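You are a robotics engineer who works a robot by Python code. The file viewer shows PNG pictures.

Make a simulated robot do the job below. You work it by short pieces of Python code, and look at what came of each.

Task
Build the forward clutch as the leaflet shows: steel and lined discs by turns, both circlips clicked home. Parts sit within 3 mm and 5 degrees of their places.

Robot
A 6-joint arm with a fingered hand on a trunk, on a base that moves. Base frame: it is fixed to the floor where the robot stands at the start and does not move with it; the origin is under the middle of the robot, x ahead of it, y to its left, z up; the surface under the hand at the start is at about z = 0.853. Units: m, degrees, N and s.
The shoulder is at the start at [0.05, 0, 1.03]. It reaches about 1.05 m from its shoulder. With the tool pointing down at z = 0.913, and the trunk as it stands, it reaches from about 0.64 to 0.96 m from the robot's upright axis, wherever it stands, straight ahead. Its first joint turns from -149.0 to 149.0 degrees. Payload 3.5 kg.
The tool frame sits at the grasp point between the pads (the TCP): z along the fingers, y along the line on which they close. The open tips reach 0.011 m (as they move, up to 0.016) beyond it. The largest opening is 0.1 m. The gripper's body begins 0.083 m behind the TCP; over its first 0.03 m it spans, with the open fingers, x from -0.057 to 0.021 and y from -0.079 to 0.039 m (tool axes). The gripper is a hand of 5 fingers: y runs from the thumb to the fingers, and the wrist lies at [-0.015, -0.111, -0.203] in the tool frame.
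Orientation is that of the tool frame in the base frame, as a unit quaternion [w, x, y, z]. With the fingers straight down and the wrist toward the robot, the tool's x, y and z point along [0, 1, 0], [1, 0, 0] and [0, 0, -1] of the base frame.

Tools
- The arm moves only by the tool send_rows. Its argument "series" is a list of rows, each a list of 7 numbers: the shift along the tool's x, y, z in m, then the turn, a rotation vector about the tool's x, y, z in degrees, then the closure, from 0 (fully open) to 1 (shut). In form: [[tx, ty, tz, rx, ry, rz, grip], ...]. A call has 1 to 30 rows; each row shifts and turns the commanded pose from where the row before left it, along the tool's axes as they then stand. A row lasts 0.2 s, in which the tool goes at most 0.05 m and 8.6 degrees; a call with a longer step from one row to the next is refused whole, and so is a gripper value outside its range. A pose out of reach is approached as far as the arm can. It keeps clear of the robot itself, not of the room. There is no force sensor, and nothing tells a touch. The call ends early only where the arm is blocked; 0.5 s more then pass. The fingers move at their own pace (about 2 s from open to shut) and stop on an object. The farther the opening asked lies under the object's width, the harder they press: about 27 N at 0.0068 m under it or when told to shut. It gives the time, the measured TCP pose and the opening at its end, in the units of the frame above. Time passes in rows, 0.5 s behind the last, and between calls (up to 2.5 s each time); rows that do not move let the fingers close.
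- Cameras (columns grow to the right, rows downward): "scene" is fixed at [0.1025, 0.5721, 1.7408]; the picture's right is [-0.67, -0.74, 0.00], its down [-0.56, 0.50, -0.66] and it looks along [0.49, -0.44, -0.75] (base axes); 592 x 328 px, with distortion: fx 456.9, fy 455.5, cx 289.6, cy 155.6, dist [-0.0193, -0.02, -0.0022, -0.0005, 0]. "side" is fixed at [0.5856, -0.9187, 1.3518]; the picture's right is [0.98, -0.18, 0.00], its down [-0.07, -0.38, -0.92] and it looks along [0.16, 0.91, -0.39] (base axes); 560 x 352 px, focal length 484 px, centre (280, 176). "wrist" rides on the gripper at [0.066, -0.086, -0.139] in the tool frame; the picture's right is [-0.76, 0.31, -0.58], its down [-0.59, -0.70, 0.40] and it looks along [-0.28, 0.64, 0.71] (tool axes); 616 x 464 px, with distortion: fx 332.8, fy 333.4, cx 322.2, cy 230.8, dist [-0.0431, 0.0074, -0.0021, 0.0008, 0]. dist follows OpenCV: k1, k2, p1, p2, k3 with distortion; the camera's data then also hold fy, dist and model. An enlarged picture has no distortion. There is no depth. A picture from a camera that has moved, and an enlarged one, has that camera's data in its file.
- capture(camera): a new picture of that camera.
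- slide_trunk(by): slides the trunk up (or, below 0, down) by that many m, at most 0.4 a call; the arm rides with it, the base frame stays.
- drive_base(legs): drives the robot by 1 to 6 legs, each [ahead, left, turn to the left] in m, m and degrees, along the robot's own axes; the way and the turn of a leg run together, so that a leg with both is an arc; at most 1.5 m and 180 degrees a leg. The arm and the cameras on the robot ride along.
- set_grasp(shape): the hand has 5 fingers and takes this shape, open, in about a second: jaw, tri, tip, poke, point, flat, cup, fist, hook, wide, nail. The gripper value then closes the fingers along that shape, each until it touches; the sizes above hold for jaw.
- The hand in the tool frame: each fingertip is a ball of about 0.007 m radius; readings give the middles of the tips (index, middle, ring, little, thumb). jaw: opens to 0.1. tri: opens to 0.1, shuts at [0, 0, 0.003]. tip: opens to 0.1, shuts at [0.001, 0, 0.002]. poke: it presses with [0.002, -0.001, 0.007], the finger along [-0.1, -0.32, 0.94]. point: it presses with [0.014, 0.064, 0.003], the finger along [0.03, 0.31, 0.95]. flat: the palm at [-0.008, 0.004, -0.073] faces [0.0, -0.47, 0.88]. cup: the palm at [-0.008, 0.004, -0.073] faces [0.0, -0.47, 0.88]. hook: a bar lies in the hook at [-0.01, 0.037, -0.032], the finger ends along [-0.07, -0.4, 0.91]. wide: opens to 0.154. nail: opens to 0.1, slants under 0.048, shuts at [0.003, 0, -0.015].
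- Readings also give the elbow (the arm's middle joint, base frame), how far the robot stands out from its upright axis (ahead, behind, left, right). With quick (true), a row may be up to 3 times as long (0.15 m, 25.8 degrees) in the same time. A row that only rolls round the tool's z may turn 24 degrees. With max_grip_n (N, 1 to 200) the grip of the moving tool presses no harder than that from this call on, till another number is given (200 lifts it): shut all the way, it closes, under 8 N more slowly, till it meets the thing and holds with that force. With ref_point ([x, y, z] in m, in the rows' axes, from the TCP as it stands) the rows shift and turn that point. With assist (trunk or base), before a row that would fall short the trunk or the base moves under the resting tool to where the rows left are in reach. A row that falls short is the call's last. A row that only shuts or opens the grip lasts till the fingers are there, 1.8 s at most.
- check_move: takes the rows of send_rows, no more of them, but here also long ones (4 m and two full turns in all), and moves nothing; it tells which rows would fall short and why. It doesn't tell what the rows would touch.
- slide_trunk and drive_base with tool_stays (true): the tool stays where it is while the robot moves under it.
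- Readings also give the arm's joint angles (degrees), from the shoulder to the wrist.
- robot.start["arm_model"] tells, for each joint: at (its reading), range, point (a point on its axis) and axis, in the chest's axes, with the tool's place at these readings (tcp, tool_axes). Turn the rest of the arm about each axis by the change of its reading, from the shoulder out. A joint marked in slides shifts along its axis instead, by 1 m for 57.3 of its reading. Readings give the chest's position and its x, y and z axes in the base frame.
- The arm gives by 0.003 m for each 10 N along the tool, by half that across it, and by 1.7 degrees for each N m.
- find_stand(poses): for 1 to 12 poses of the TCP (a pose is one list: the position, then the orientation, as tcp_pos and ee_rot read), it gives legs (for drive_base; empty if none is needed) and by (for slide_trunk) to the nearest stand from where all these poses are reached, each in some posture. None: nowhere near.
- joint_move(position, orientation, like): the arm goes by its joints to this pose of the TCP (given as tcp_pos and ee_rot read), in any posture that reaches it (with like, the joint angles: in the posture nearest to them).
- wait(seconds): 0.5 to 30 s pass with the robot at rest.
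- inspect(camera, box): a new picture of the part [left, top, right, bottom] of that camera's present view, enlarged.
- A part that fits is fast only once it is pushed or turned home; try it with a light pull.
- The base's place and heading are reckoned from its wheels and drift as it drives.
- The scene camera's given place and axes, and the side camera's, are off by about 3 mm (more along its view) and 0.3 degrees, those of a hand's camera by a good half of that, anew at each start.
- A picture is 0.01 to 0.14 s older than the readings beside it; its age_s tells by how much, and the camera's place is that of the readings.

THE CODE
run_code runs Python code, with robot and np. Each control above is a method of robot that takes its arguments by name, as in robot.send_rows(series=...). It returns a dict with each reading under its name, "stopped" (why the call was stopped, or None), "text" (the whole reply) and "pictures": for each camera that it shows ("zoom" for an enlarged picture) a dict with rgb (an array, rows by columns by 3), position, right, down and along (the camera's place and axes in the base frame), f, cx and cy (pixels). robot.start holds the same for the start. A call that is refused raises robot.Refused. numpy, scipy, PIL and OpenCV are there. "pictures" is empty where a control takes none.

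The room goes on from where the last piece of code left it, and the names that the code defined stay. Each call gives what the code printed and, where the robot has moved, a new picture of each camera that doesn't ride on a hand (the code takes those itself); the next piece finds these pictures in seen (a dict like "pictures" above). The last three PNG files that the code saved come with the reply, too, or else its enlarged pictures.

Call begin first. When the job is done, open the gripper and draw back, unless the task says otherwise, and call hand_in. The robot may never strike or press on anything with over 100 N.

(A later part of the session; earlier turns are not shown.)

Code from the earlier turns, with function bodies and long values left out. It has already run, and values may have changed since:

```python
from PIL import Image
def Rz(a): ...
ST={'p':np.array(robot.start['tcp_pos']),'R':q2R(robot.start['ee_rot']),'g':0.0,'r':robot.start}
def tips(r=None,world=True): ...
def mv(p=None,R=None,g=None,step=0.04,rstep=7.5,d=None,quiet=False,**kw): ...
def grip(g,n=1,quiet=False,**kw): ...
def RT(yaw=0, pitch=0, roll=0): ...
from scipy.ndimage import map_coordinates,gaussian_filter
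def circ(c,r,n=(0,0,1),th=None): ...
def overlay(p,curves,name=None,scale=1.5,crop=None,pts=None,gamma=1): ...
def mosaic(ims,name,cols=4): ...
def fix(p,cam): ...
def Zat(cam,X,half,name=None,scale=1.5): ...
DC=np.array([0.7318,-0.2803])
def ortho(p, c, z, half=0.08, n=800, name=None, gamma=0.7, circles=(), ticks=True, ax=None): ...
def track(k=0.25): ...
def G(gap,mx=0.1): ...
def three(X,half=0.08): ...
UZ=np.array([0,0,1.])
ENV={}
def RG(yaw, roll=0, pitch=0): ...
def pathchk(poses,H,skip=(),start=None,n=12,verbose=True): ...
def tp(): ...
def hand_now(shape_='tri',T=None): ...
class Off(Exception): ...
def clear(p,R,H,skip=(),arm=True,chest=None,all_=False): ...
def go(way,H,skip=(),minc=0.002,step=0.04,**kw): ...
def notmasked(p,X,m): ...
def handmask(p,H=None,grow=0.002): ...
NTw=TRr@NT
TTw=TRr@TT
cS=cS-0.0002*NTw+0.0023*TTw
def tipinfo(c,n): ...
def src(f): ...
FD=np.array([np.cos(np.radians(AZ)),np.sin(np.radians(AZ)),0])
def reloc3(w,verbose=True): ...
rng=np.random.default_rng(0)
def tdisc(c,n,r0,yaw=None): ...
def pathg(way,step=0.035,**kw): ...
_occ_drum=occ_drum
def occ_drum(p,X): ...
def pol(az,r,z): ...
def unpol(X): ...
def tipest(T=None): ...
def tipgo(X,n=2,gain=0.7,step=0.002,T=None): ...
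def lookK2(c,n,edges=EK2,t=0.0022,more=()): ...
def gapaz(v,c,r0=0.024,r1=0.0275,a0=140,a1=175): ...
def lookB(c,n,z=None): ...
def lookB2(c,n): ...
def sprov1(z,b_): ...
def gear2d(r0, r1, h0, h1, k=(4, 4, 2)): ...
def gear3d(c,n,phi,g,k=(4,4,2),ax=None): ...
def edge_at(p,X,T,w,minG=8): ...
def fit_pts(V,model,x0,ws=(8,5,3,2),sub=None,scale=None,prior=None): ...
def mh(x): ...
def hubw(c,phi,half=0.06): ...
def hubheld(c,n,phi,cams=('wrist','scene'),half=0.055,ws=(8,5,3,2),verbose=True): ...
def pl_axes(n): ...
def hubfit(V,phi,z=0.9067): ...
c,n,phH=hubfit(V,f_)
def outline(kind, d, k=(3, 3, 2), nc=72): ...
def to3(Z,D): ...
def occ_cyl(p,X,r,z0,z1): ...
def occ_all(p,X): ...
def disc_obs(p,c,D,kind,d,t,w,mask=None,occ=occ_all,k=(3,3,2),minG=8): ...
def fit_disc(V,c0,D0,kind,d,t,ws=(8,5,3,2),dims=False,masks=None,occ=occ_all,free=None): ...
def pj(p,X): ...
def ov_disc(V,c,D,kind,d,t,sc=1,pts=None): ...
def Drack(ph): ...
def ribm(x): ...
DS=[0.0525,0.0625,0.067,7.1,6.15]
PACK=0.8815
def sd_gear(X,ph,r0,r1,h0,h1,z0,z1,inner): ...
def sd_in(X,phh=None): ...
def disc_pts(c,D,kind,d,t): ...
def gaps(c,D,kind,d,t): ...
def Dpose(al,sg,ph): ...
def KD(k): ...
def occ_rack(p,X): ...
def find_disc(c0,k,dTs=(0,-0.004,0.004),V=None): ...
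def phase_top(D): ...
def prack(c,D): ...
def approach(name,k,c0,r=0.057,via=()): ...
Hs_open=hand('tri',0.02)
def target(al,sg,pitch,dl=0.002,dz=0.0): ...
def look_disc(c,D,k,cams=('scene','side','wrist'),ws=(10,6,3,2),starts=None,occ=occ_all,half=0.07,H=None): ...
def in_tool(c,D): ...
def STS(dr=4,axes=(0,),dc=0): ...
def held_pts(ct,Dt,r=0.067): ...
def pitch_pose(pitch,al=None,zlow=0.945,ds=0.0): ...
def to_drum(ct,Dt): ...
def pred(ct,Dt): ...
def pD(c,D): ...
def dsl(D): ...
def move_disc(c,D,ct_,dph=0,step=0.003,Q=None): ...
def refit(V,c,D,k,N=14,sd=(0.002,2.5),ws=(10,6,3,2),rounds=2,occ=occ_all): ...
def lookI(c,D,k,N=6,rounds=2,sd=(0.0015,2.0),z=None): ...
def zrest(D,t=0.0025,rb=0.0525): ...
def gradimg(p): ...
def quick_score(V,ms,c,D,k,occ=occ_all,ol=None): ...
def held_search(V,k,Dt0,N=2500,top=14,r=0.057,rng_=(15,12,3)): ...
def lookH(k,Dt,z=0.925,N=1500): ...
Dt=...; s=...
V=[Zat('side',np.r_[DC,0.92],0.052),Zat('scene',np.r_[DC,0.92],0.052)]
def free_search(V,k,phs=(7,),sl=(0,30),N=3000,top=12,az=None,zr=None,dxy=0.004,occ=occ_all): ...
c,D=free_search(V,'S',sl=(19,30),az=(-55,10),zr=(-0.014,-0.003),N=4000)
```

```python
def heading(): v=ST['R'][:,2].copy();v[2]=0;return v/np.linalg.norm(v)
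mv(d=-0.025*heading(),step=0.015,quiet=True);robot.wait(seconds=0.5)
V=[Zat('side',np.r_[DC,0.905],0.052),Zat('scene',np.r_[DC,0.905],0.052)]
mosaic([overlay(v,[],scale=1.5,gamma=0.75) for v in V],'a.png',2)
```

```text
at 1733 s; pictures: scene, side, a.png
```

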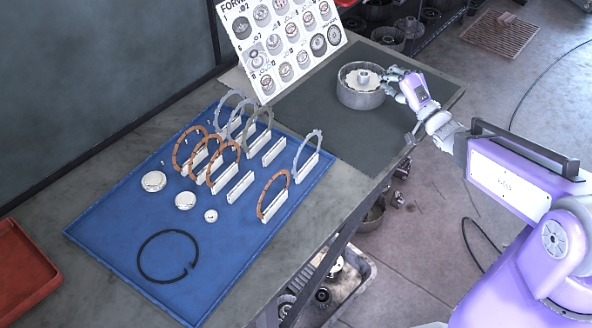

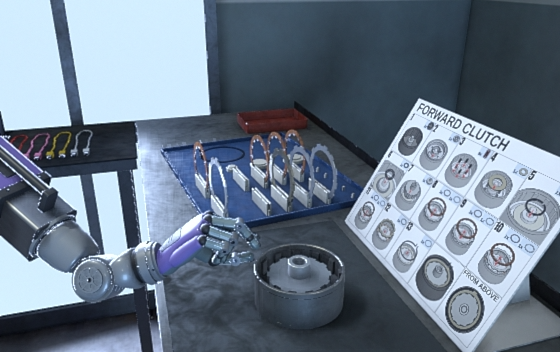

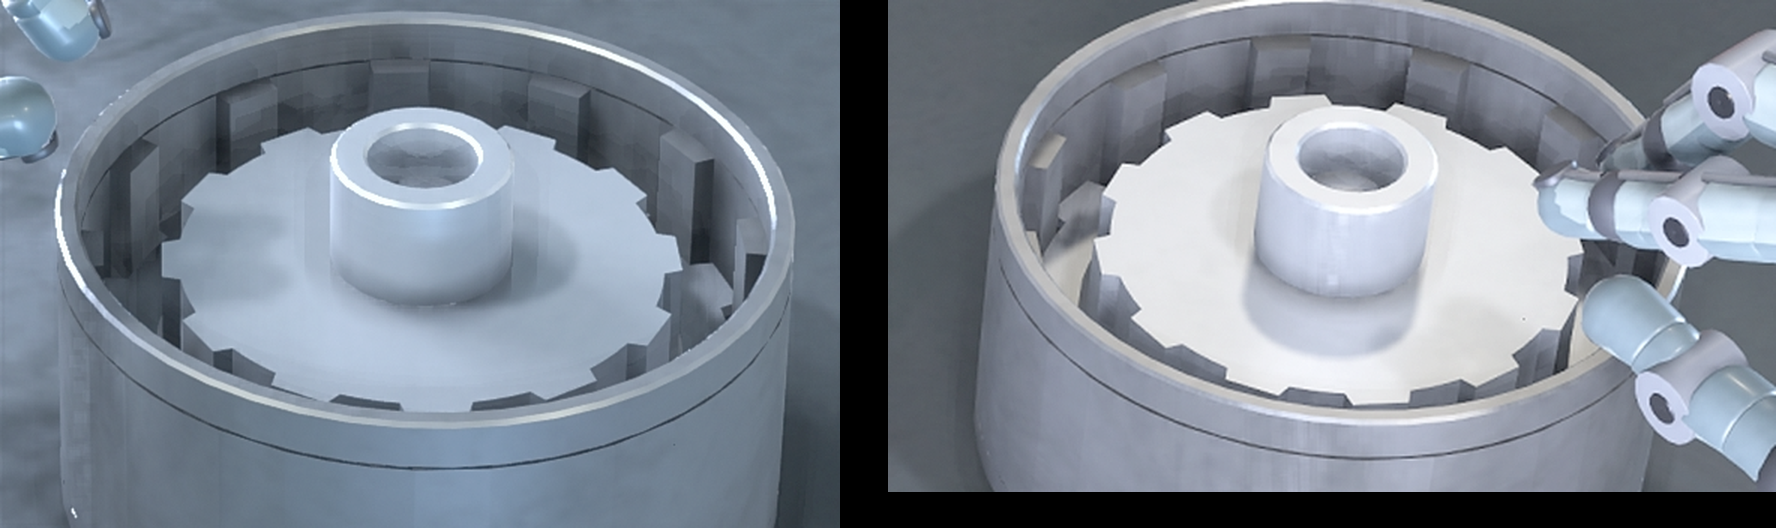

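```python
def upright():
    H=hand_now();p0=ST['p'].copy()
    way=[(p0+[0,0,0.03],ST['R'])]+[pitch_pose(p_,ds=0.03*float(np.clip((p_-15)/20,0,1)),zlow=0.94) for p_ in (70,60,50,45,40,35,30,25,20,10,0)]
    cl,ok=pathchk(way,H,n=4)
    if cl<0.004 or not ok: raise Off('path')
    pathg(way,step=0.03);track()
def overhead():
    go([(np.array([0.715,-0.345,1.0]),RT(-10,-22)),(np.array([0.715,-0.345,0.975]),RT(-10,-22))],hand_now());track();robot.wait(seconds=0.5)
    w=Zat('wrist',np.r_[DC,0.905],0.075);reloc3(w);return [Zat('side',np.r_[DC,0.9],0.052),w,Zat('scene',np.r_[DC,0.9],0.052)]
def flatfit(V,k,z,ph,N=8):
    c_,D_=refit(V,np.r_[DC,z],Rz(ph),k,N=N,sd=(0.001,1.0),ws=(6,4,2.5,2));pD(c_,D_);return c_,D_
upright();V=overhead()
c,D=flatfit(V,'S',PACK+0.00125,7)
mosaic(ov_disc(V[1:2],c,D,*KD('S'),sc=1.6)+[ortho(V[1],DC,0.884,0.085,n=740)],'a.png',2)
```

```text
path clearance (0.0215, 'wall', (0, -15, 4), array([ 0.654, -0.271,  0.962])) IK bad [] 0 end q [ 23.5  97.1   0.    8.7  -0.  -60.1   0. ]
path clearance (0.0409, 'wall', (7, 12, 4), array([ 0.715, -0.345,  0.975])) IK bad [] 0 end q [ 29.1  91.    0.   14.2   5.  -76.8 -19.6]
rim fix [ 0.  -0.5 -1.3] 275 [104, 104, 104, 104, 104] s,l,z [ -0.5   0.4 884.7] slope 0.2 toward 127.6 phase 7.5
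at 1740 s; pictures: scene, side, a.png
```

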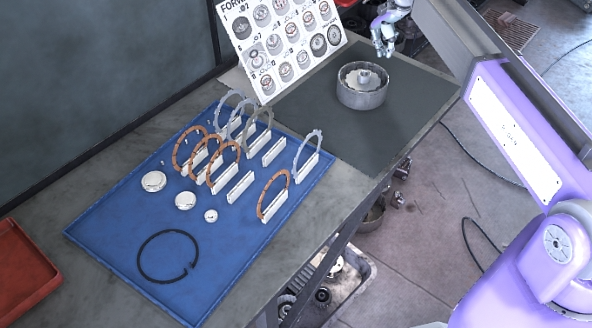

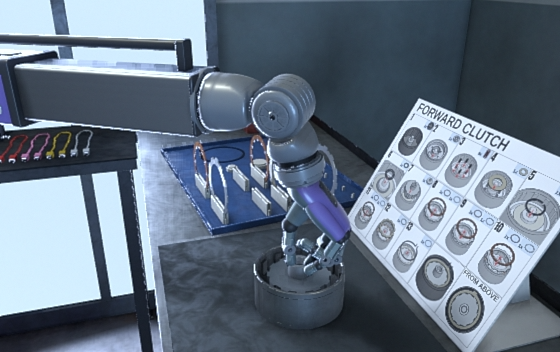

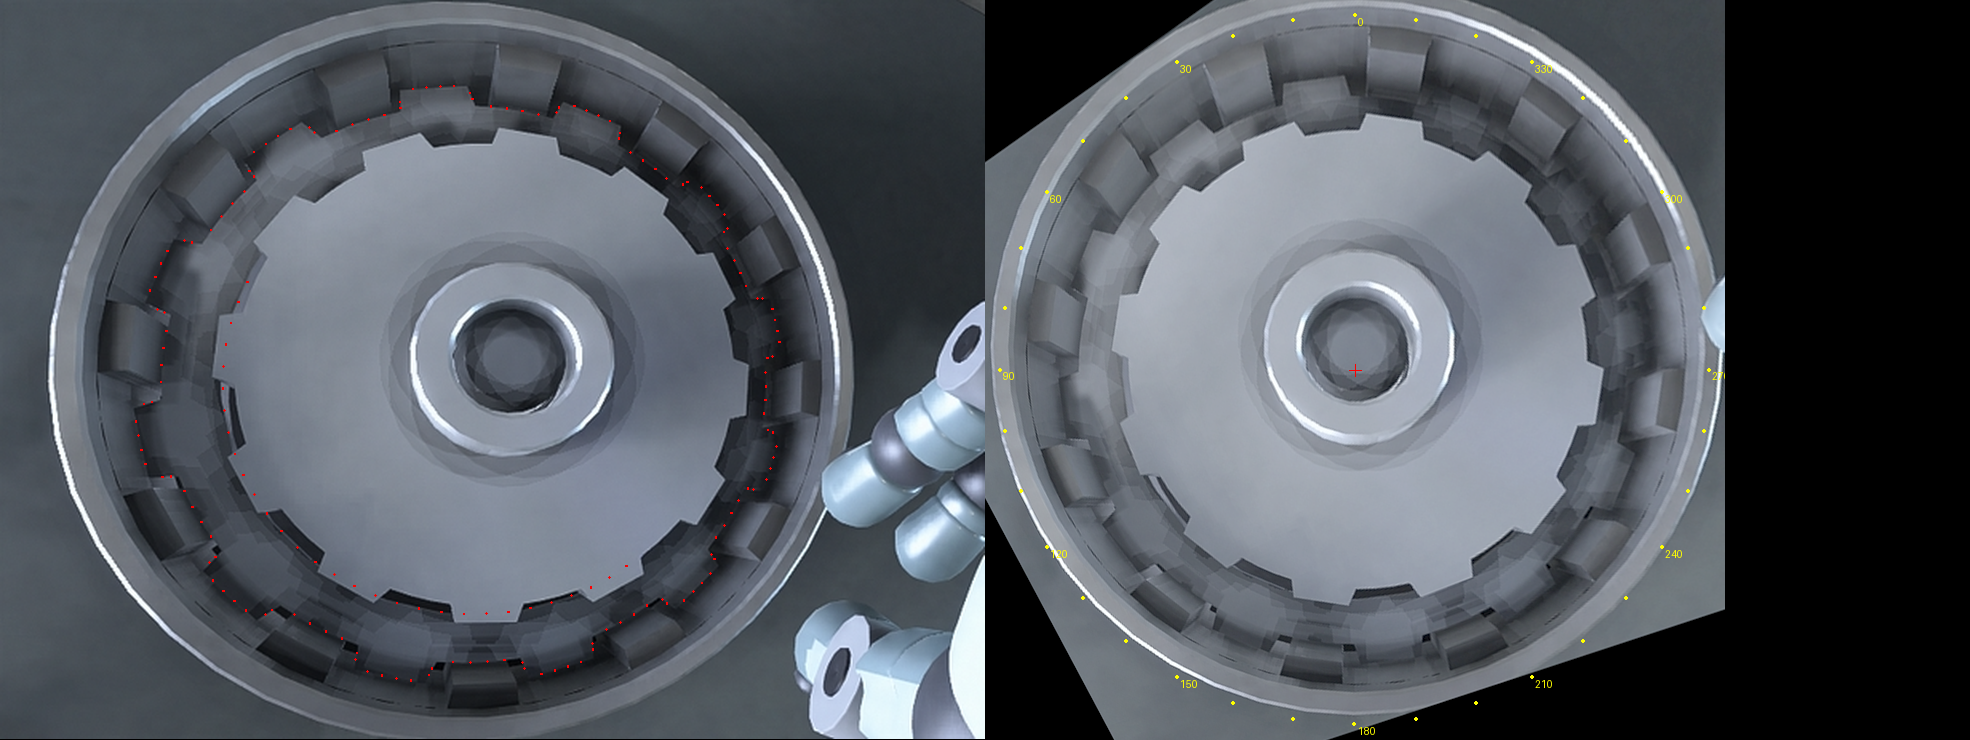

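```python
I=[]
for cam,az in (('side',5),('side',160),('scene',35),('scene',215)):
    z=Zat(cam,pol(az,0.06,0.886),0.018)
    cu=[]
    for zz in (0.884,0.886):
        X=gear3d(np.r_[c[:2],zz],UZ,7.5,DS[1:],k=(8,8,4))[0];cu.append(X[~occ_all(z,X)])
    I.append(overlay(z,cu,scale=1.5,gamma=0.6))
mosaic(I,'a.png',2);c_,n_,phH=hubfit(V,phH)
```

```text
hub 276 phase -8.6 ring s,l,z [ -0.4  -0.6 906.7] slope -0.0 side tilt -0.0
at 1740 s; pictures: a.png
```

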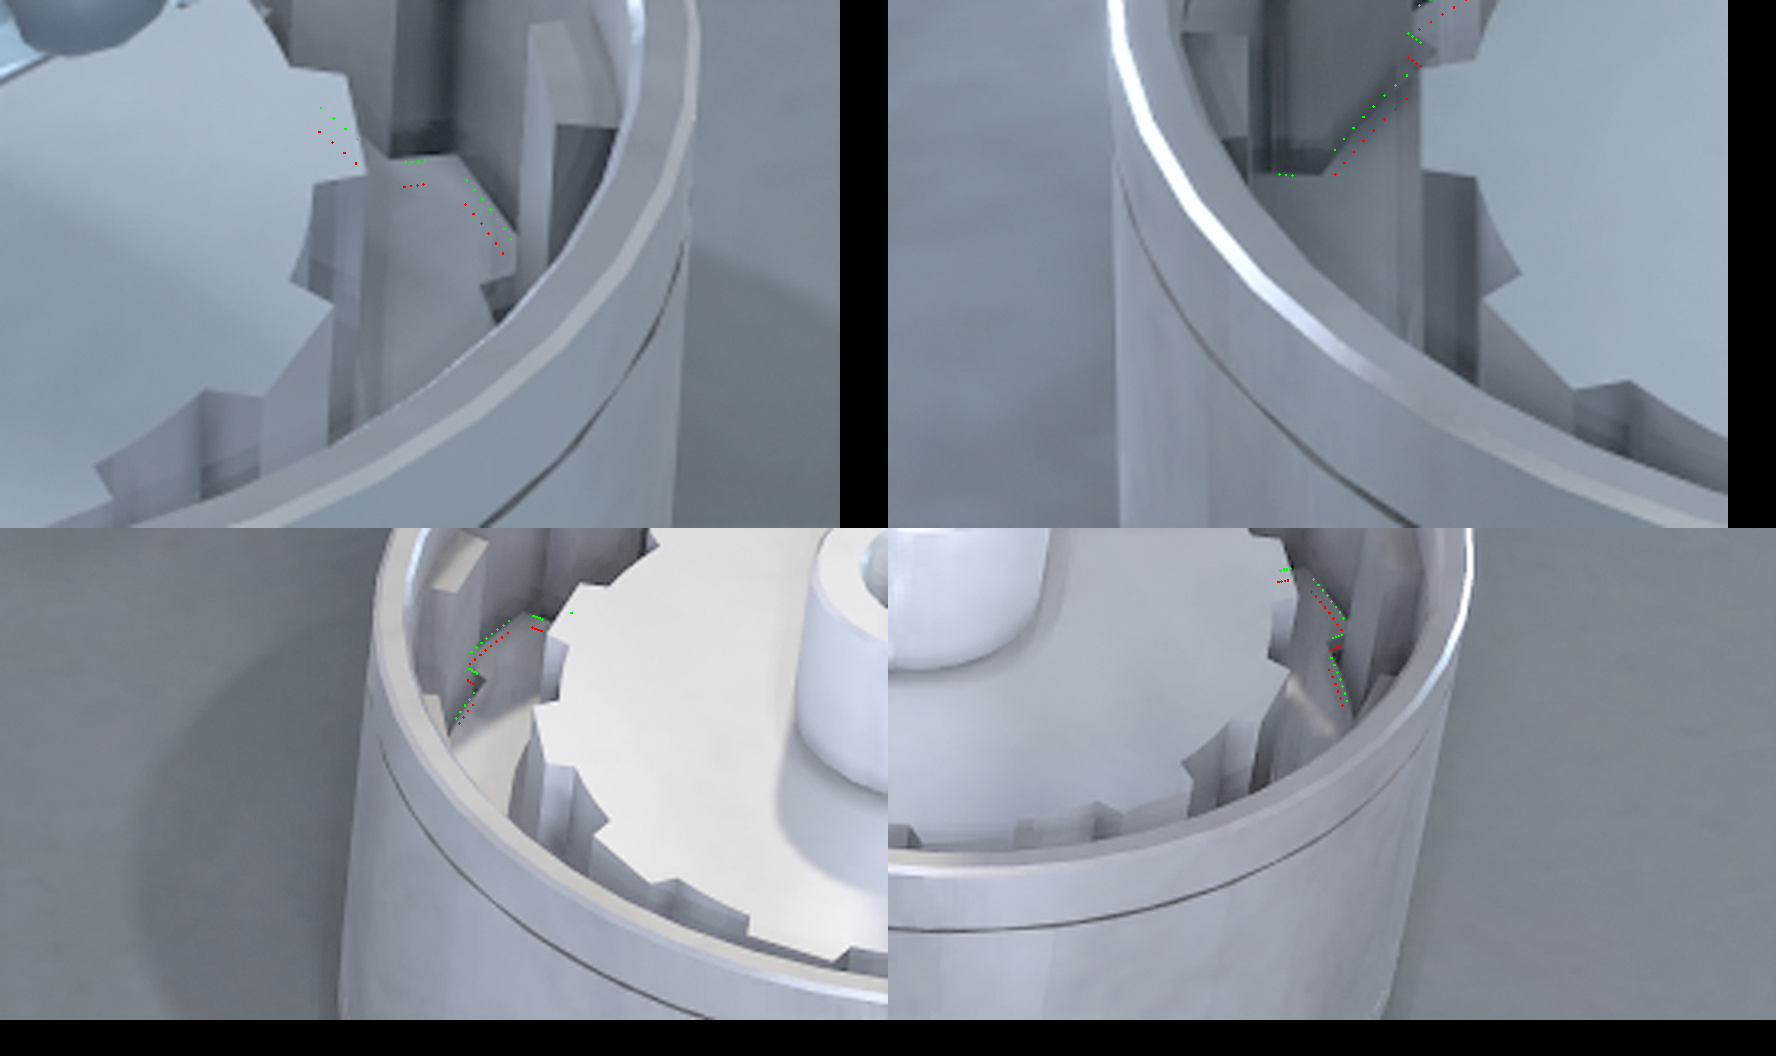

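```python
import glob,json
fs=sorted(glob.glob('pics/*zoom.png'));print(len(fs),fs[-1]);im=Image.open(fs[-1]);print(im.info);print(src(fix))
```

```text
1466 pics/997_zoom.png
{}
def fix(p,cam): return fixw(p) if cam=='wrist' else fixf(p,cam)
at 1740 s; pictures: none, as the robot has not moved
```

```python
fs=sorted(glob.glob('pics/*zoom.png'),key=lambda s:int(s.split('/')[1].split('_')[0]))[-260:]
def oldpics(p):
    out=[]
    for f in fs:
        a=np.array(Image.open(f).convert('RGB'))
        if a.shape==p['rgb'].shape:
            h=a.shape[0];out.append((np.abs(a[h*3//4:].astype(float)/a[h*3//4:].mean()-p['rgb'][h*3//4:]/p['rgb'][h*3//4:].mean()).mean(),f))
    return sorted(out)[:6]
ps=Zat('side',np.r_[DC,0.905],0.06);pc=Zat('scene',np.r_[DC,0.905],0.06);o1,o2=oldpics(ps),oldpics(pc);print(o1,o2)
def swap(p,f): q={k:v for k,v in p.items() if k not in('sm','gx','gy')};q['rgb']=np.array(Image.open(f).convert('RGB'));return q
num=lambda f:int(f.split('/')[1].split('_')[0])
A=swap(ps,min([f for e,f in o1 if e<o1[0][0]+0.03],key=num));B=swap(pc,min([f for e,f in o2 if e<o2[0][0]+0.03],key=num))
I=[]
for p in (A,B):
    cu=[circ(np.r_[DC,z_],r_) for z_ in (0.8815,0.8835) for r_ in (0.052,0.0623)];cu=[X[~_occ_drum(p,X)][::2] for X in cu]
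    I.append(overlay(p,cu,scale=3,gamma=0.7,crop=(60,60,520,260)))
mosaic(I,'a.png',1)
```

```text
[(np.float64(0.02813785491923991), 'pics/3897_zoom.png'), (np.float64(0.03762270521433602), 'pics/3697_zoom.png'), (np.float64(0.07318260585107578), 'pics/3436_zoom.png'), (np.float64(0.07324928646079272), 'pics/3433_zoom.png'), (np.float64(0.090237895550438), 'pics/3917_zoom.png'), (np.float64(0.10665929615224652), 'pics/4034_zoom.png')] [(np.float64(0.012296242329255587), 'pics/3899_zoom.png'), (np.float64(0.022235354457740008), 'pics/3699_zoom.png'), (np.float64(0.05908670137707526), 'pics/3434_zoom.png'), (np.float64(0.05910073496743563), 'pics/3437_zoom.png'), (np.float64(0.08746610424888515), 'pics/3918_zoom.png'), (np.float64(0.10893807239361791), 'pics/4035_zoom.png')]
at 1740 s; pictures: a.png
```

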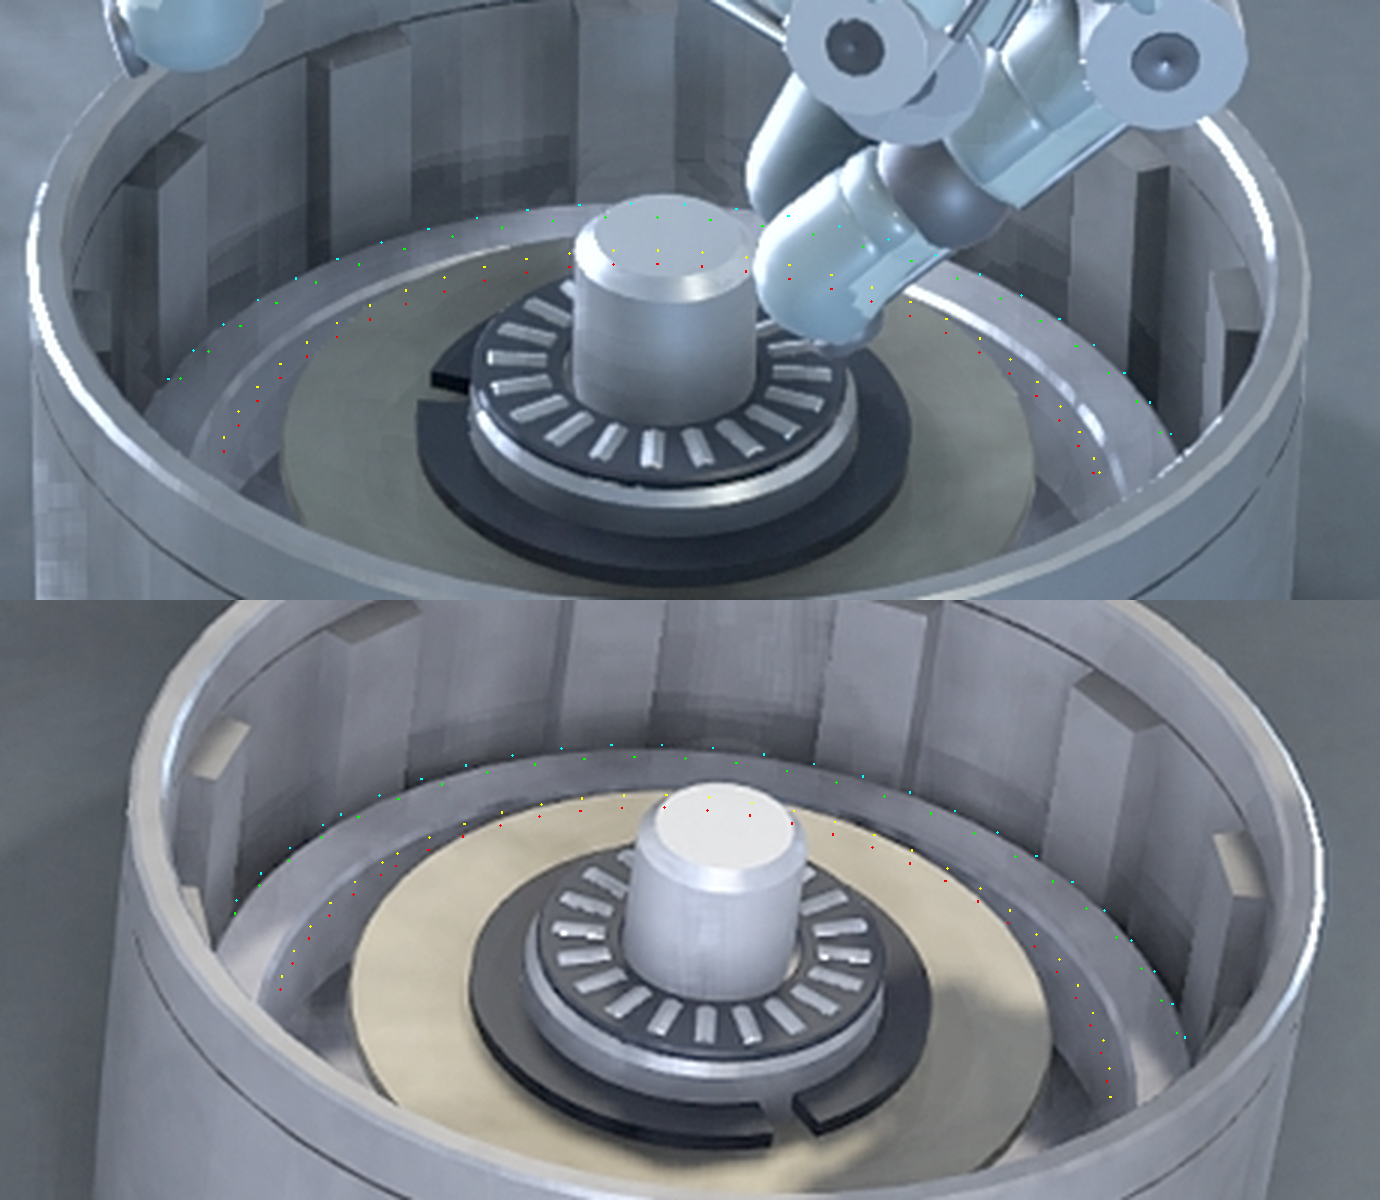

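```python
PACK=0.886
mv(np.array([0.72,-0.33,1.05]),RG(-20,0,0),quiet=True);mv(np.array([0.70,0.0,1.07]),RG(5,0,0),quiet=True);track();robot.wait(seconds=0.5)
c,D,V=approach('L4','L',np.r_[(cS-0.005*TTw)[:2],0.9175],r=0.0568)
V2=three(tdisc(c,D[:,2],0.057),0.04);mosaic(ov_disc(V,c,D,*KD('L'))+[V[0]['rgb']*0]+ov_disc(V2,c,D,*KD('L'),pts=tips()[[0,1,4]]),'a.png',3)
```

```text
[140, 139, 138, 138, 138, 126] N,T [-0.1 -5.3] z 0.9169 yaw 0.2 lean -0.2 top at tooth + 7.9
path clearance (0.0307, 'L2', (8, 18, 4), array([0.734, 0.214, 1.007])) IK bad [] 0 end q [-16.6  91.7   0.    7.2  -2.1 -54.7   3.5]
fine err mm [-0.6 -0.1  0.1] rot [0.23 0.15 0.17]
tips off plane [ 17.1  17.1 -19. ] radius [56.4 57.3 57.1]
at 1751 s; pictures: scene, side, a.png
```

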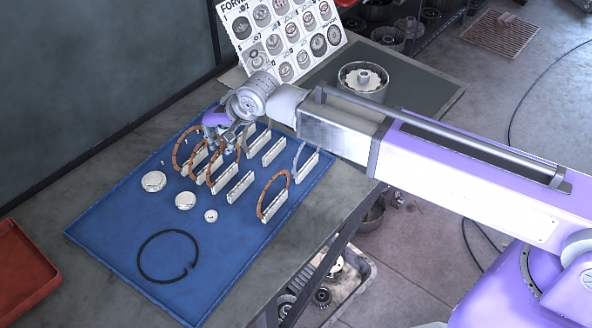

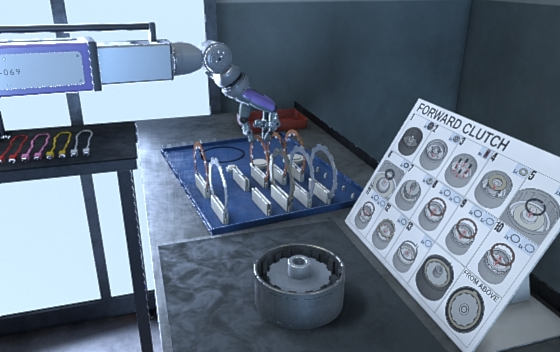

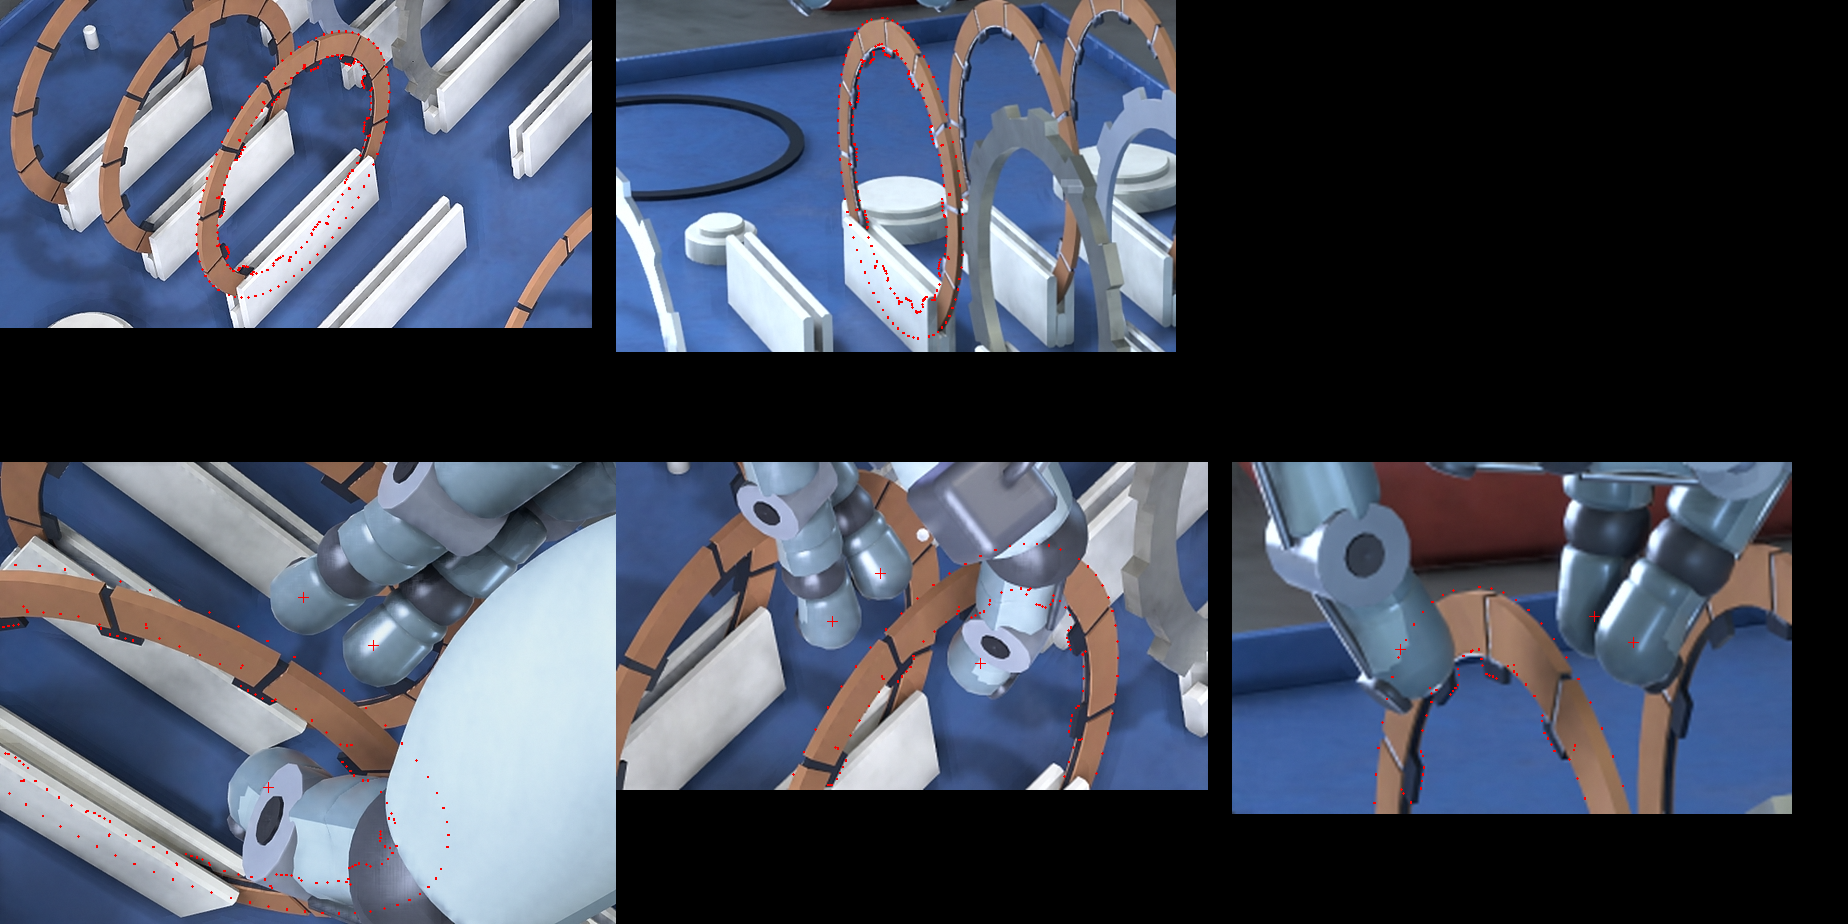

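```python
def groove(V,c,D,t=0.0025,verbose=True):
    out=[];tot=np.zeros(120)
    for p in V:
        sg=np.sign((np.array(p['position'])-c)@D[:,2]);th=np.radians(np.arange(0,360,0.25));m=handmask(p);O=0;ok=np.ones(len(th),bool)
        for r in (0.056,0.0575,0.059):
            X=c+sg*D[:,2]*t*0.35+to3(r*np.exp(1j*th),D);uv=pj(p,X);I=np.stack([map_coordinates(p['rgb'][...,k].astype(float),[uv[:,1],uv[:,0]],order=1,cval=0) for k in range(3)],-1)
            O=O+(I[:,0]-I[:,2])/(I.sum(1)+30);ok&=notmasked(p,X,m)&~occ_all(p,X)
        O=O/3;from scipy.ndimage import median_filter,minimum_filter
        bg=median_filter(O,41,mode='wrap');good=minimum_filter(ok&(bg>0.07),17,mode='wrap');dip=np.clip((bg-O)/np.maximum(bg,0.05),0,1)*good
        f=dip.reshape(12,120).sum(0);f=gaussian_filter(f,2,mode='wrap');tot+=f;out.append((((f.argmax()*0.25+15)%30-15),f.max().round(1)))
    dp=(tot.argmax()*0.25+15)%30-15
    if verbose: print('grooves',[(float(a),float(b)) for a,b in out],'->',dp)
    return dp
def carry_low(ct,Dt,r=0.067,T0=0.0):
    p0=ST['p'].copy();N0=(p0-cS)@NTw;pa=p0+(-0.06-N0)*NTw;pa[2]=1.03;pb=pa-(0.25+(pa-cS)@TTw)*TTw;pb[2]=1.05
    way=[(np.r_[p0[:2],1.03],ST['R']),(pa,ST['R']),(pb,ST['R']),pitch_pose(0)]
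    cl,ok=pathchk(way,held_pts(ct,Dt,r))
    if cl<0.004 or not ok: raise Off('path')
    pathg(way,step=0.025);track()
def pitch_up(ct,Dt,r=0.067):
    way=[pitch_pose(p_,ds=0.03*float(np.clip((p_-15)/20,0,1))) for p_ in np.arange(5,71,5)];cl,ok=pathchk(way,held_pts(ct,Dt,r),n=2)
    if not ok or cl<0.004: raise Off('path')
    pathg(way,step=0.02);robot.wait(seconds=0.5)
def pick(k,c,D,F,lift=0.045):
    for i in range(3): grip(1,1,max_grip_n=F,quiet=True)
    tp();mv(d=[0,0,lift],step=0.005,quiet=True);V=[Zat('scene',c+[0,0,lift],0.07),Zat('side',c+[0,0,lift],0.068)]
    Dt0=ST['mR'].T@D;c,D,sc=held_search(V,k,Dt0,N=1200,top=10,rng_=(12,0,3))
    if k=='L': D=D@Rz(groove(V,c,D))
    prack(c,D);ct,Dt=in_tool(c,D);return c,D,V,ct,Dt
mv(d=0.0008*NTw,quiet=True)
c,D,V,ct,Dt=pick('L',c,D,16);I=ov_disc(V,c,D,*KD('L'),sc=1.5)
if abs(ct[2]-0.06)<0.0045 and c[2]>0.95:
    ENV.pop('L4',None);carry_low(ct,Dt,0.0625);pitch_up(ct,Dt,0.0625)
    c,D=pred(ct,Dt);V=[Zat('side',c,0.06),Zat('scene',c,0.06)];c,D,sc=held_search(V,'L',Dt,N=1500,top=10);D=D@Rz(groove(V,c,D));s=pD(c,D);ct,Dt=in_tool(c,D);I+=ov_disc(V,c,D,*KD('L'),sc=1.5)
mosaic(I,'a.png',2)
```

```text
1754.0 gap 0.001 idx [6.5 4.7 1.9] thumb [-0.1 -6.3  2. ] mid [-6.9  4.7  3.1]
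[177, 177, 176, 176, 176] grooves [(-0.25, 3.6), (-0.25, 8.4)] -> -0.25
N,T [-0.5 -7. ] z 0.9629 yaw 1.7 lean -0.0 top at tooth + 10.2
   in tool c [-1.3 -0.2 58.8] twist 1.5 droop -0.0 tips off plane [ 4.9  5.7 -6.1] radius [57.8 56.  56.8]
path clearance (0.0119, 'E', (-62, 1, 72), array([0.735, 0.214, 1.022])) IK bad [] 0 end q [ 23.6  97.7   0.    8.6   0.1 -60.7  -0.2]
path clearance (0.0228, 'bossD', (5, 0, 121), array([ 0.725, -0.277,  1.071])) IK bad [] 0 end q [23.5 64.7  0.   3.  -0.1 42.3  0.1]
[148, 147, 147, 147, 147] grooves [(-0.25, 4.8), (-0.5, 0.9)] -> -0.25
s,l,z [ 27.8   0.7 972.3] slope 26.4 toward -17.5 phase -0.9
   in tool c [ 1.2 -6.3 59.7] twist 2.4 droop 6.2 tips off plane [ 5.5  6.2 -6.5] radius [58.7 58.6 58.3]
at 1767 s; pictures: scene, side, a.png
```

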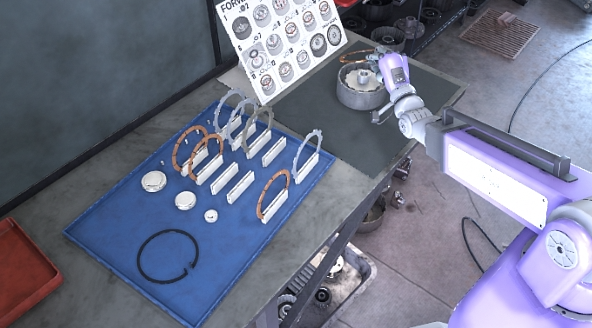

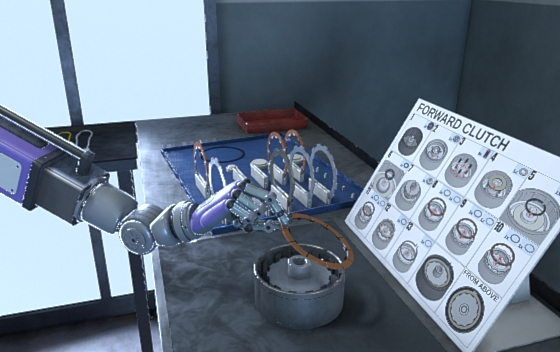

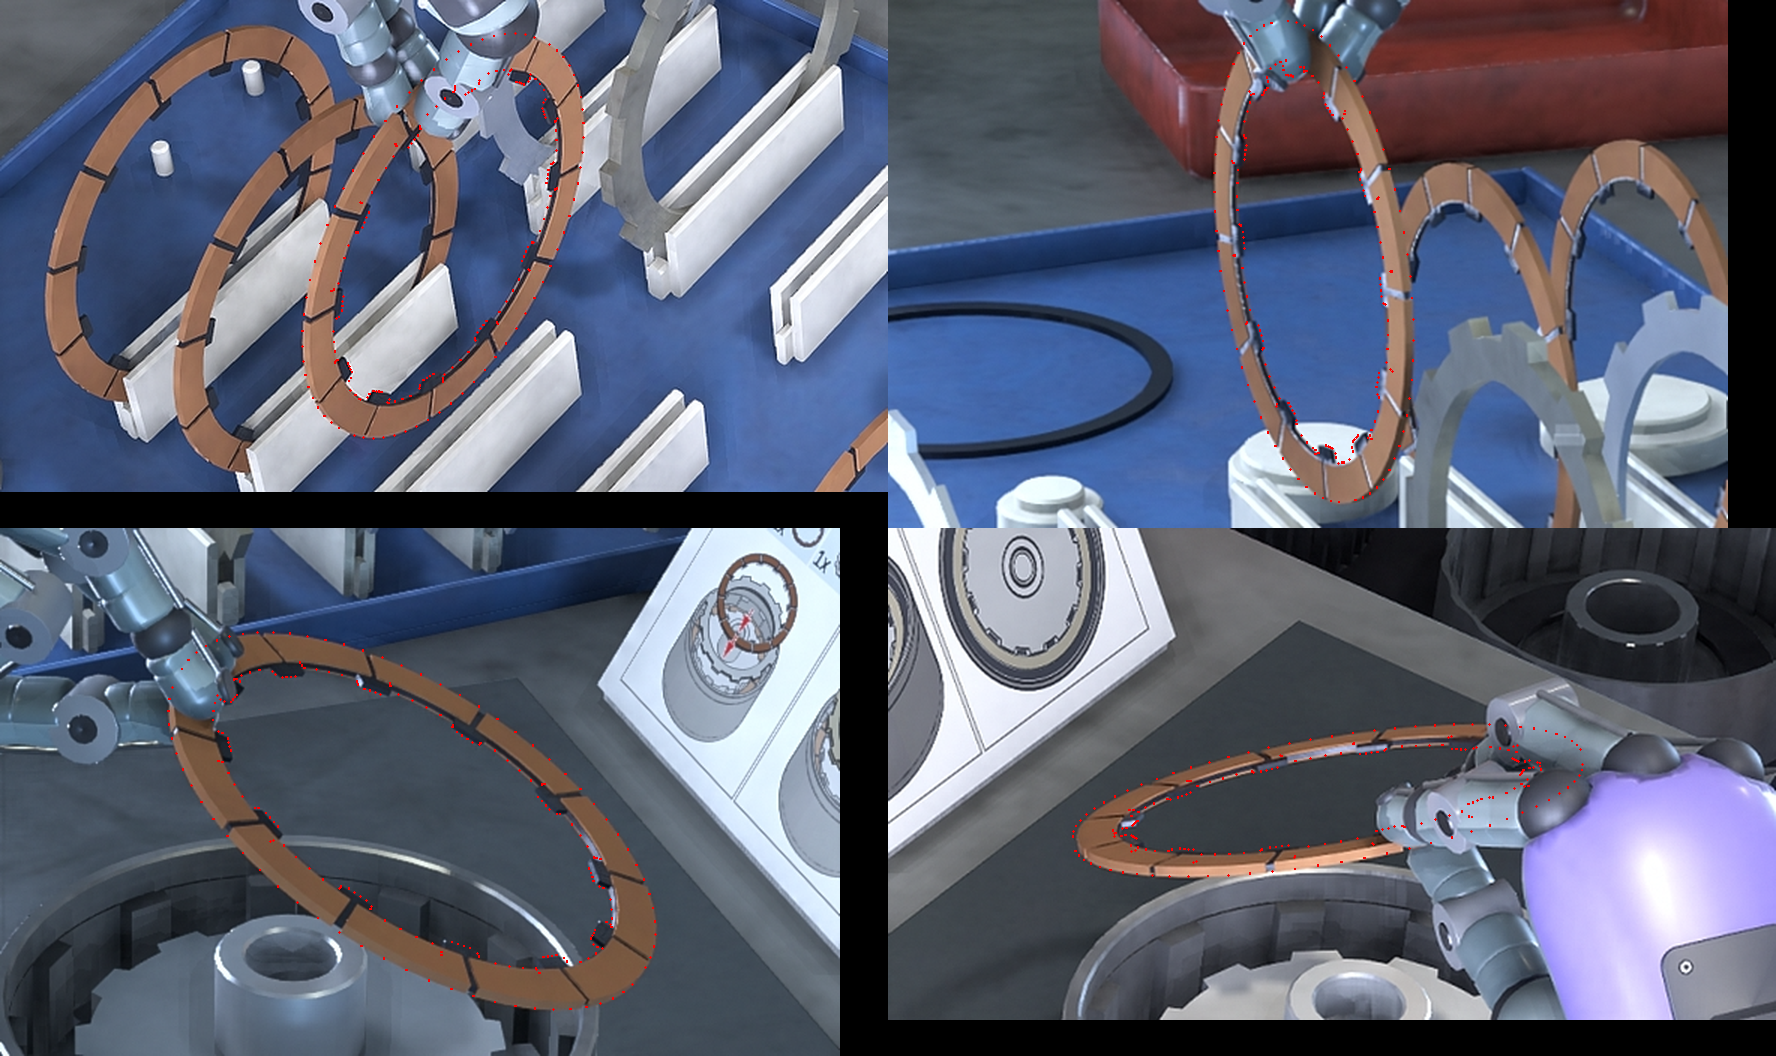

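```python
def dmax(D,k,dz=-0.001):
    for dl in np.arange(0.001,0.012,0.00025):
        g=gaps(np.r_[DC,zrest(D,KD(k)[2])+dz]+dl*dsl(D),D,*KD(k))
        if min(g['wall'],g['rib'])<0: return dl-0.00025
    return dl
def dhook(D,k): sg=np.arccos(D[2,2]);return 0.0514-0.0525*np.cos(sg)+KD(k)[2]/2*np.sin(sg)
def lookH(k,Dt,z=0.925,N=1500):
    X=np.r_[DC,z];V=[Zat('side',X,0.052),Zat('scene',X,0.052)];c,D,sc=held_search(V,k,Dt,N=N,top=10)
    if sc<(100 if k=='L' else 120): c,D,sc=held_search(V,k,Dt,N=4000,top=20)
    if k=='L':
        dp=groove(V,c,D,verbose=False);print('gr',dp,end=' ')
        if abs(dp)<4: D=D@Rz(dp)
    s=pD(c,D);print('    ',gaps(c,D,*KD(k)),end='');ct,Dt=in_tool(c,D);HS['sc']=sc;return c,D,V,s,ct,Dt
HS={}
def dphase(s,k): return ((phH+15 if k=='L' else 7)-s[2]+15)%30-15
def stage1(k,c,D,s,Dt,turn=None):
    t=KD(k)[2];c,D=move_disc(c,D,np.r_[DC,c[2]]+0.01*FD,dph=dphase(s,k) if turn is None else turn,step=0.008)
    c,D=move_disc(c,D,np.r_[DC,zrest(D,t)+0.022]+0.001*dsl(D),step=0.005);robot.wait(seconds=0.5);c,D,V,s,ct,Dt=lookH(k,Dt,0.94)
    for dz,f in ((0.011,0.5),(0.005,0.75)):
        if HS['sc']<85: print('poor fit');break
        dl=f*min(dhook(D,k)+0.0003,dmax(D,k)-0.0003);tgt=np.r_[DC,zrest(D,t)+dz]+dl*dsl(D);tgt[:2]=c[:2]+0.75*(tgt-c)[:2];dp=dphase(s,k)
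        c,D=move_disc(c,D,tgt,dph=dp*0.7 if abs(dp)>0.5 else 0,step=0.002);c,D,V,s,ct,Dt=lookH(k,Dt,0.93)
    print('hook',dhook(D,k),'max',dmax(D,k));return c,D,V,s,ct,Dt
c,D,V,s,ct,Dt=stage1('L',c,D,s,Dt)
mosaic(ov_disc(V,c,D,*KD('L'),sc=1.5),'a.png',2)
```

```text
[137, 137, 137, 137, 136] gr 0.25 s,l,z [ -0.7  -1.4 954.9] slope 26.5 toward -10.7 phase 6.2
     {'wall': 14.94, 'rib': 19.23, 'hub': 19.4, 'pack': 39.86}   in tool c [ 1.3 -5.7 59.8] twist 2.6 droop 6.4 tips off plane [ 4.8  5.3 -7.3] radius [58.7 58.7 58.3]
[147, 145, 145, 145, 144] gr -1.75 s,l,z [  1.9   1.4 942.2] slope 27.3 toward 2.2 phase 8.1
     {'wall': 7.45, 'rib': 7.21, 'hub': 8.34, 'pack': 26.4}   in tool c [ 1.1 -6.5 60. ] twist 8.5 droop 6.1 tips off plane [ 4.2  4.8 -6.2] radius [60.1 59.3 58.7]
[141, 137, 135, 120, 103] gr -1.75 s,l,z [  3.5   1.7 935.5] slope 27.5 toward 0.9 phase 6.9
     {'wall': 5.28, 'rib': 3.11, 'hub': 3.53, 'pack': 19.59}   in tool c [ 2.8 -6.4 60.4] twist 8.4 droop 6.2 tips off plane [ 3.7  4.3 -6.8] radius [60.3 59.9 59. ]
hook 0.005397868945888771 max 0.0065
at 1772 s; pictures: scene, side, a.png
```

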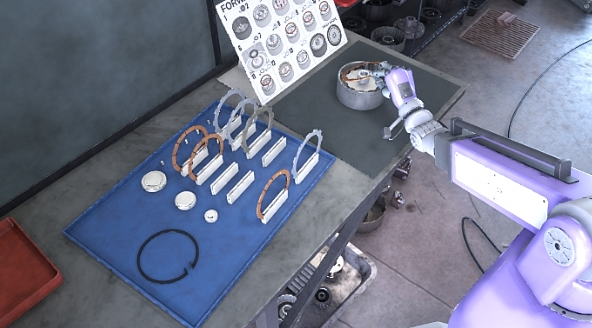

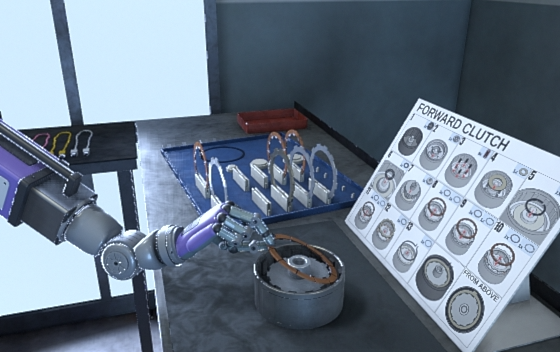

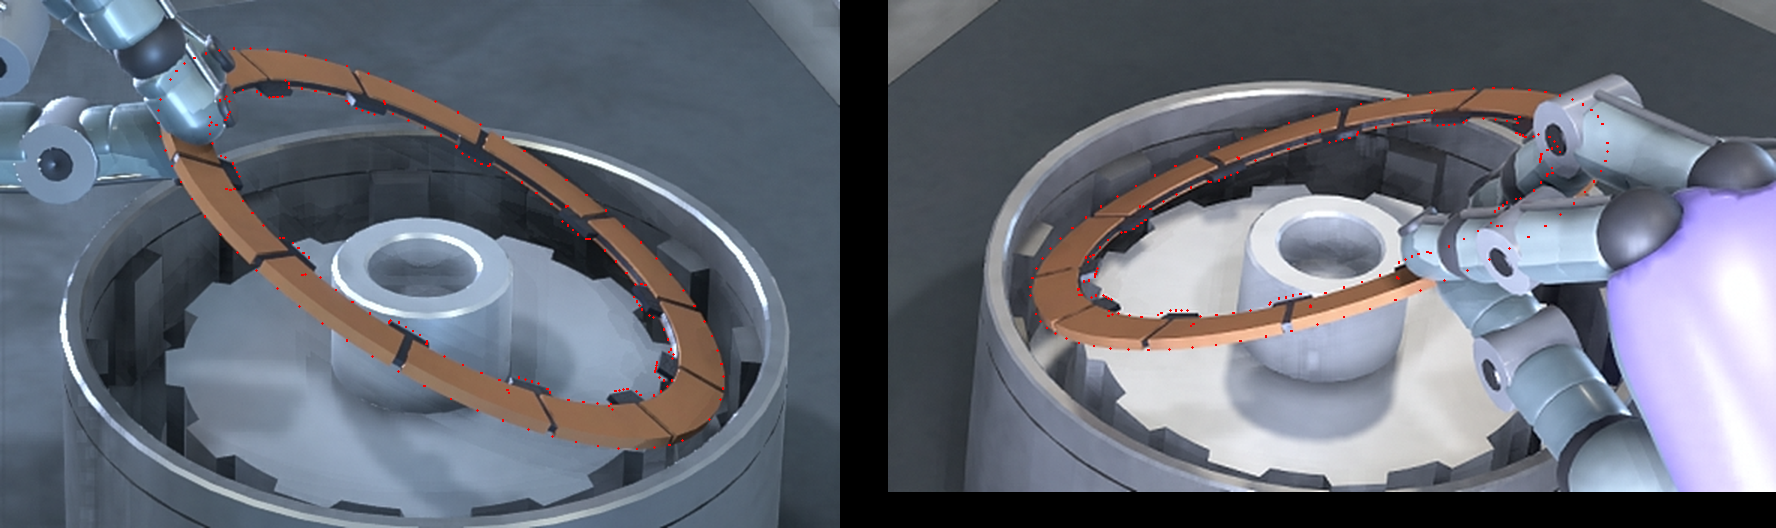

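```python
def stage2(k,c,D,s,Dt,steps=(-0.004,-0.004,-0.004)):
    t=KD(k)[2]
    for dz in steps:
        dl=min(dhook(D,k)+0.0004,dmax(D,k)-0.0002);d=0.75*(np.r_[DC,c[2]]+dl*dsl(D)-c)+[0,0,dz];dp=dphase(s,k)
        if abs(c[2]-zrest(D,t))<0.0012: d-=0.0005*dsl(D)
        c,D=move_disc(c,D,c+d,dph=dp*0.6 if abs(dp)>0.7 else 0,step=0.002);c,D,V,s,ct,Dt=lookH(k,Dt)
        cl=clear(ST['mp'],ST['mR'],Hs_open);print('      over rest',((c[2]-zrest(D,t))*1e3).round(1),'thumb room',cl)
        if cl[0]<0.0075 or HS['sc']<70: break
    return c,D,V,s,ct,Dt
c,D,V,s,ct,Dt=stage2('L',c,D,s,Dt)
mosaic(ov_disc(V,c,D,*KD('L'),sc=1.5),'a.png',2)
```

```text
[123, 123, 120, 120, 114] gr 0.0 s,l,z [  4.4   2.5 931.8] slope 27.6 toward 0.8 phase 7.1
     {'wall': 4.04, 'rib': 1.59, 'hub': -0.2, 'pack': 15.72}   in tool c [ 3.3 -6.8 60.3] twist 8.4 droop 6.3 tips off plane [ 3.9  4.5 -6.6] radius [60.3 60.  59.1]
      over rest -0.4 thumb room (0.0105, 'wall', (0, -28, -17))
[118, 118, 118, 117, 117] gr -1.5 s,l,z [  4.7   1.5 927.9] slope 27.3 toward 0.2 phase 7.2
     {'wall': 3.89, 'rib': 0.49, 'hub': -0.33, 'pack': 12.09}   in tool c [ 2.5 -6.3 59.3] twist 8.0 droop 6.1 tips off plane [ 3.8  4.6 -6.6] radius [59.3 58.8 58. ]
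      over rest -4.0 thumb room (0.0057, 'wall', (0, -28, -17))
at 1774 s; pictures: scene, side, a.png
```

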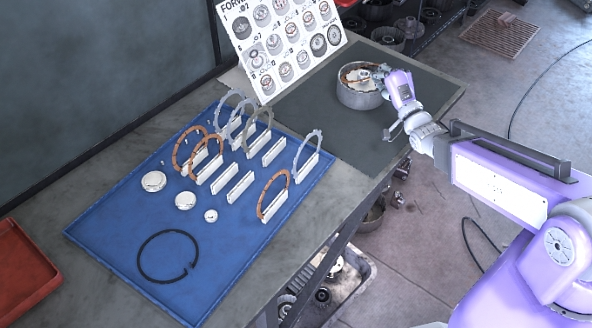

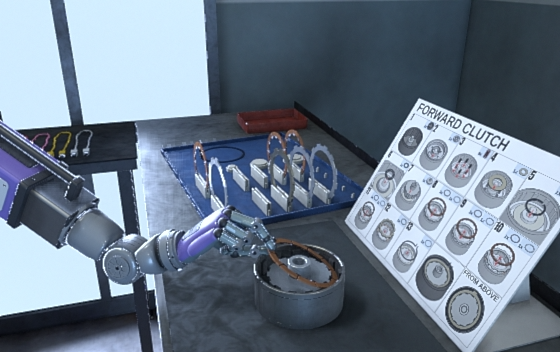

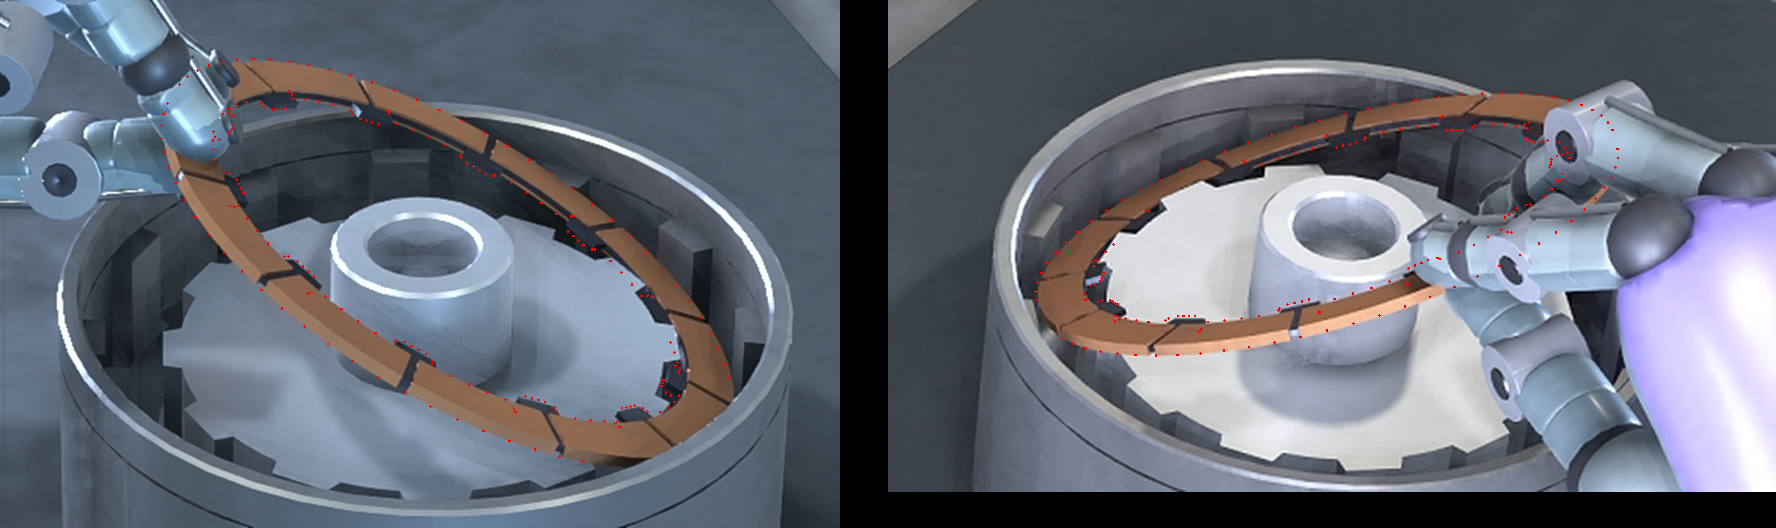

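```python
def release():
    grip(G(0.012),2,max_grip_n=200,quiet=True)
    V1=[Zat('side',np.r_[DC,0.915],0.052),Zat('scene',np.r_[DC,0.915],0.052)]
    mv(d=-0.025*heading(),step=0.015,quiet=True);robot.wait(seconds=0.5)
    V=[Zat('side',np.r_[DC,0.905],0.052),Zat('scene',np.r_[DC,0.905],0.052)]
    mosaic([overlay(v,[],scale=1.3,gamma=0.75) for v in V1+V],'a.png',2);return V
V=release()
```

```text
at 1777 s; pictures: scene, side, a.png
```

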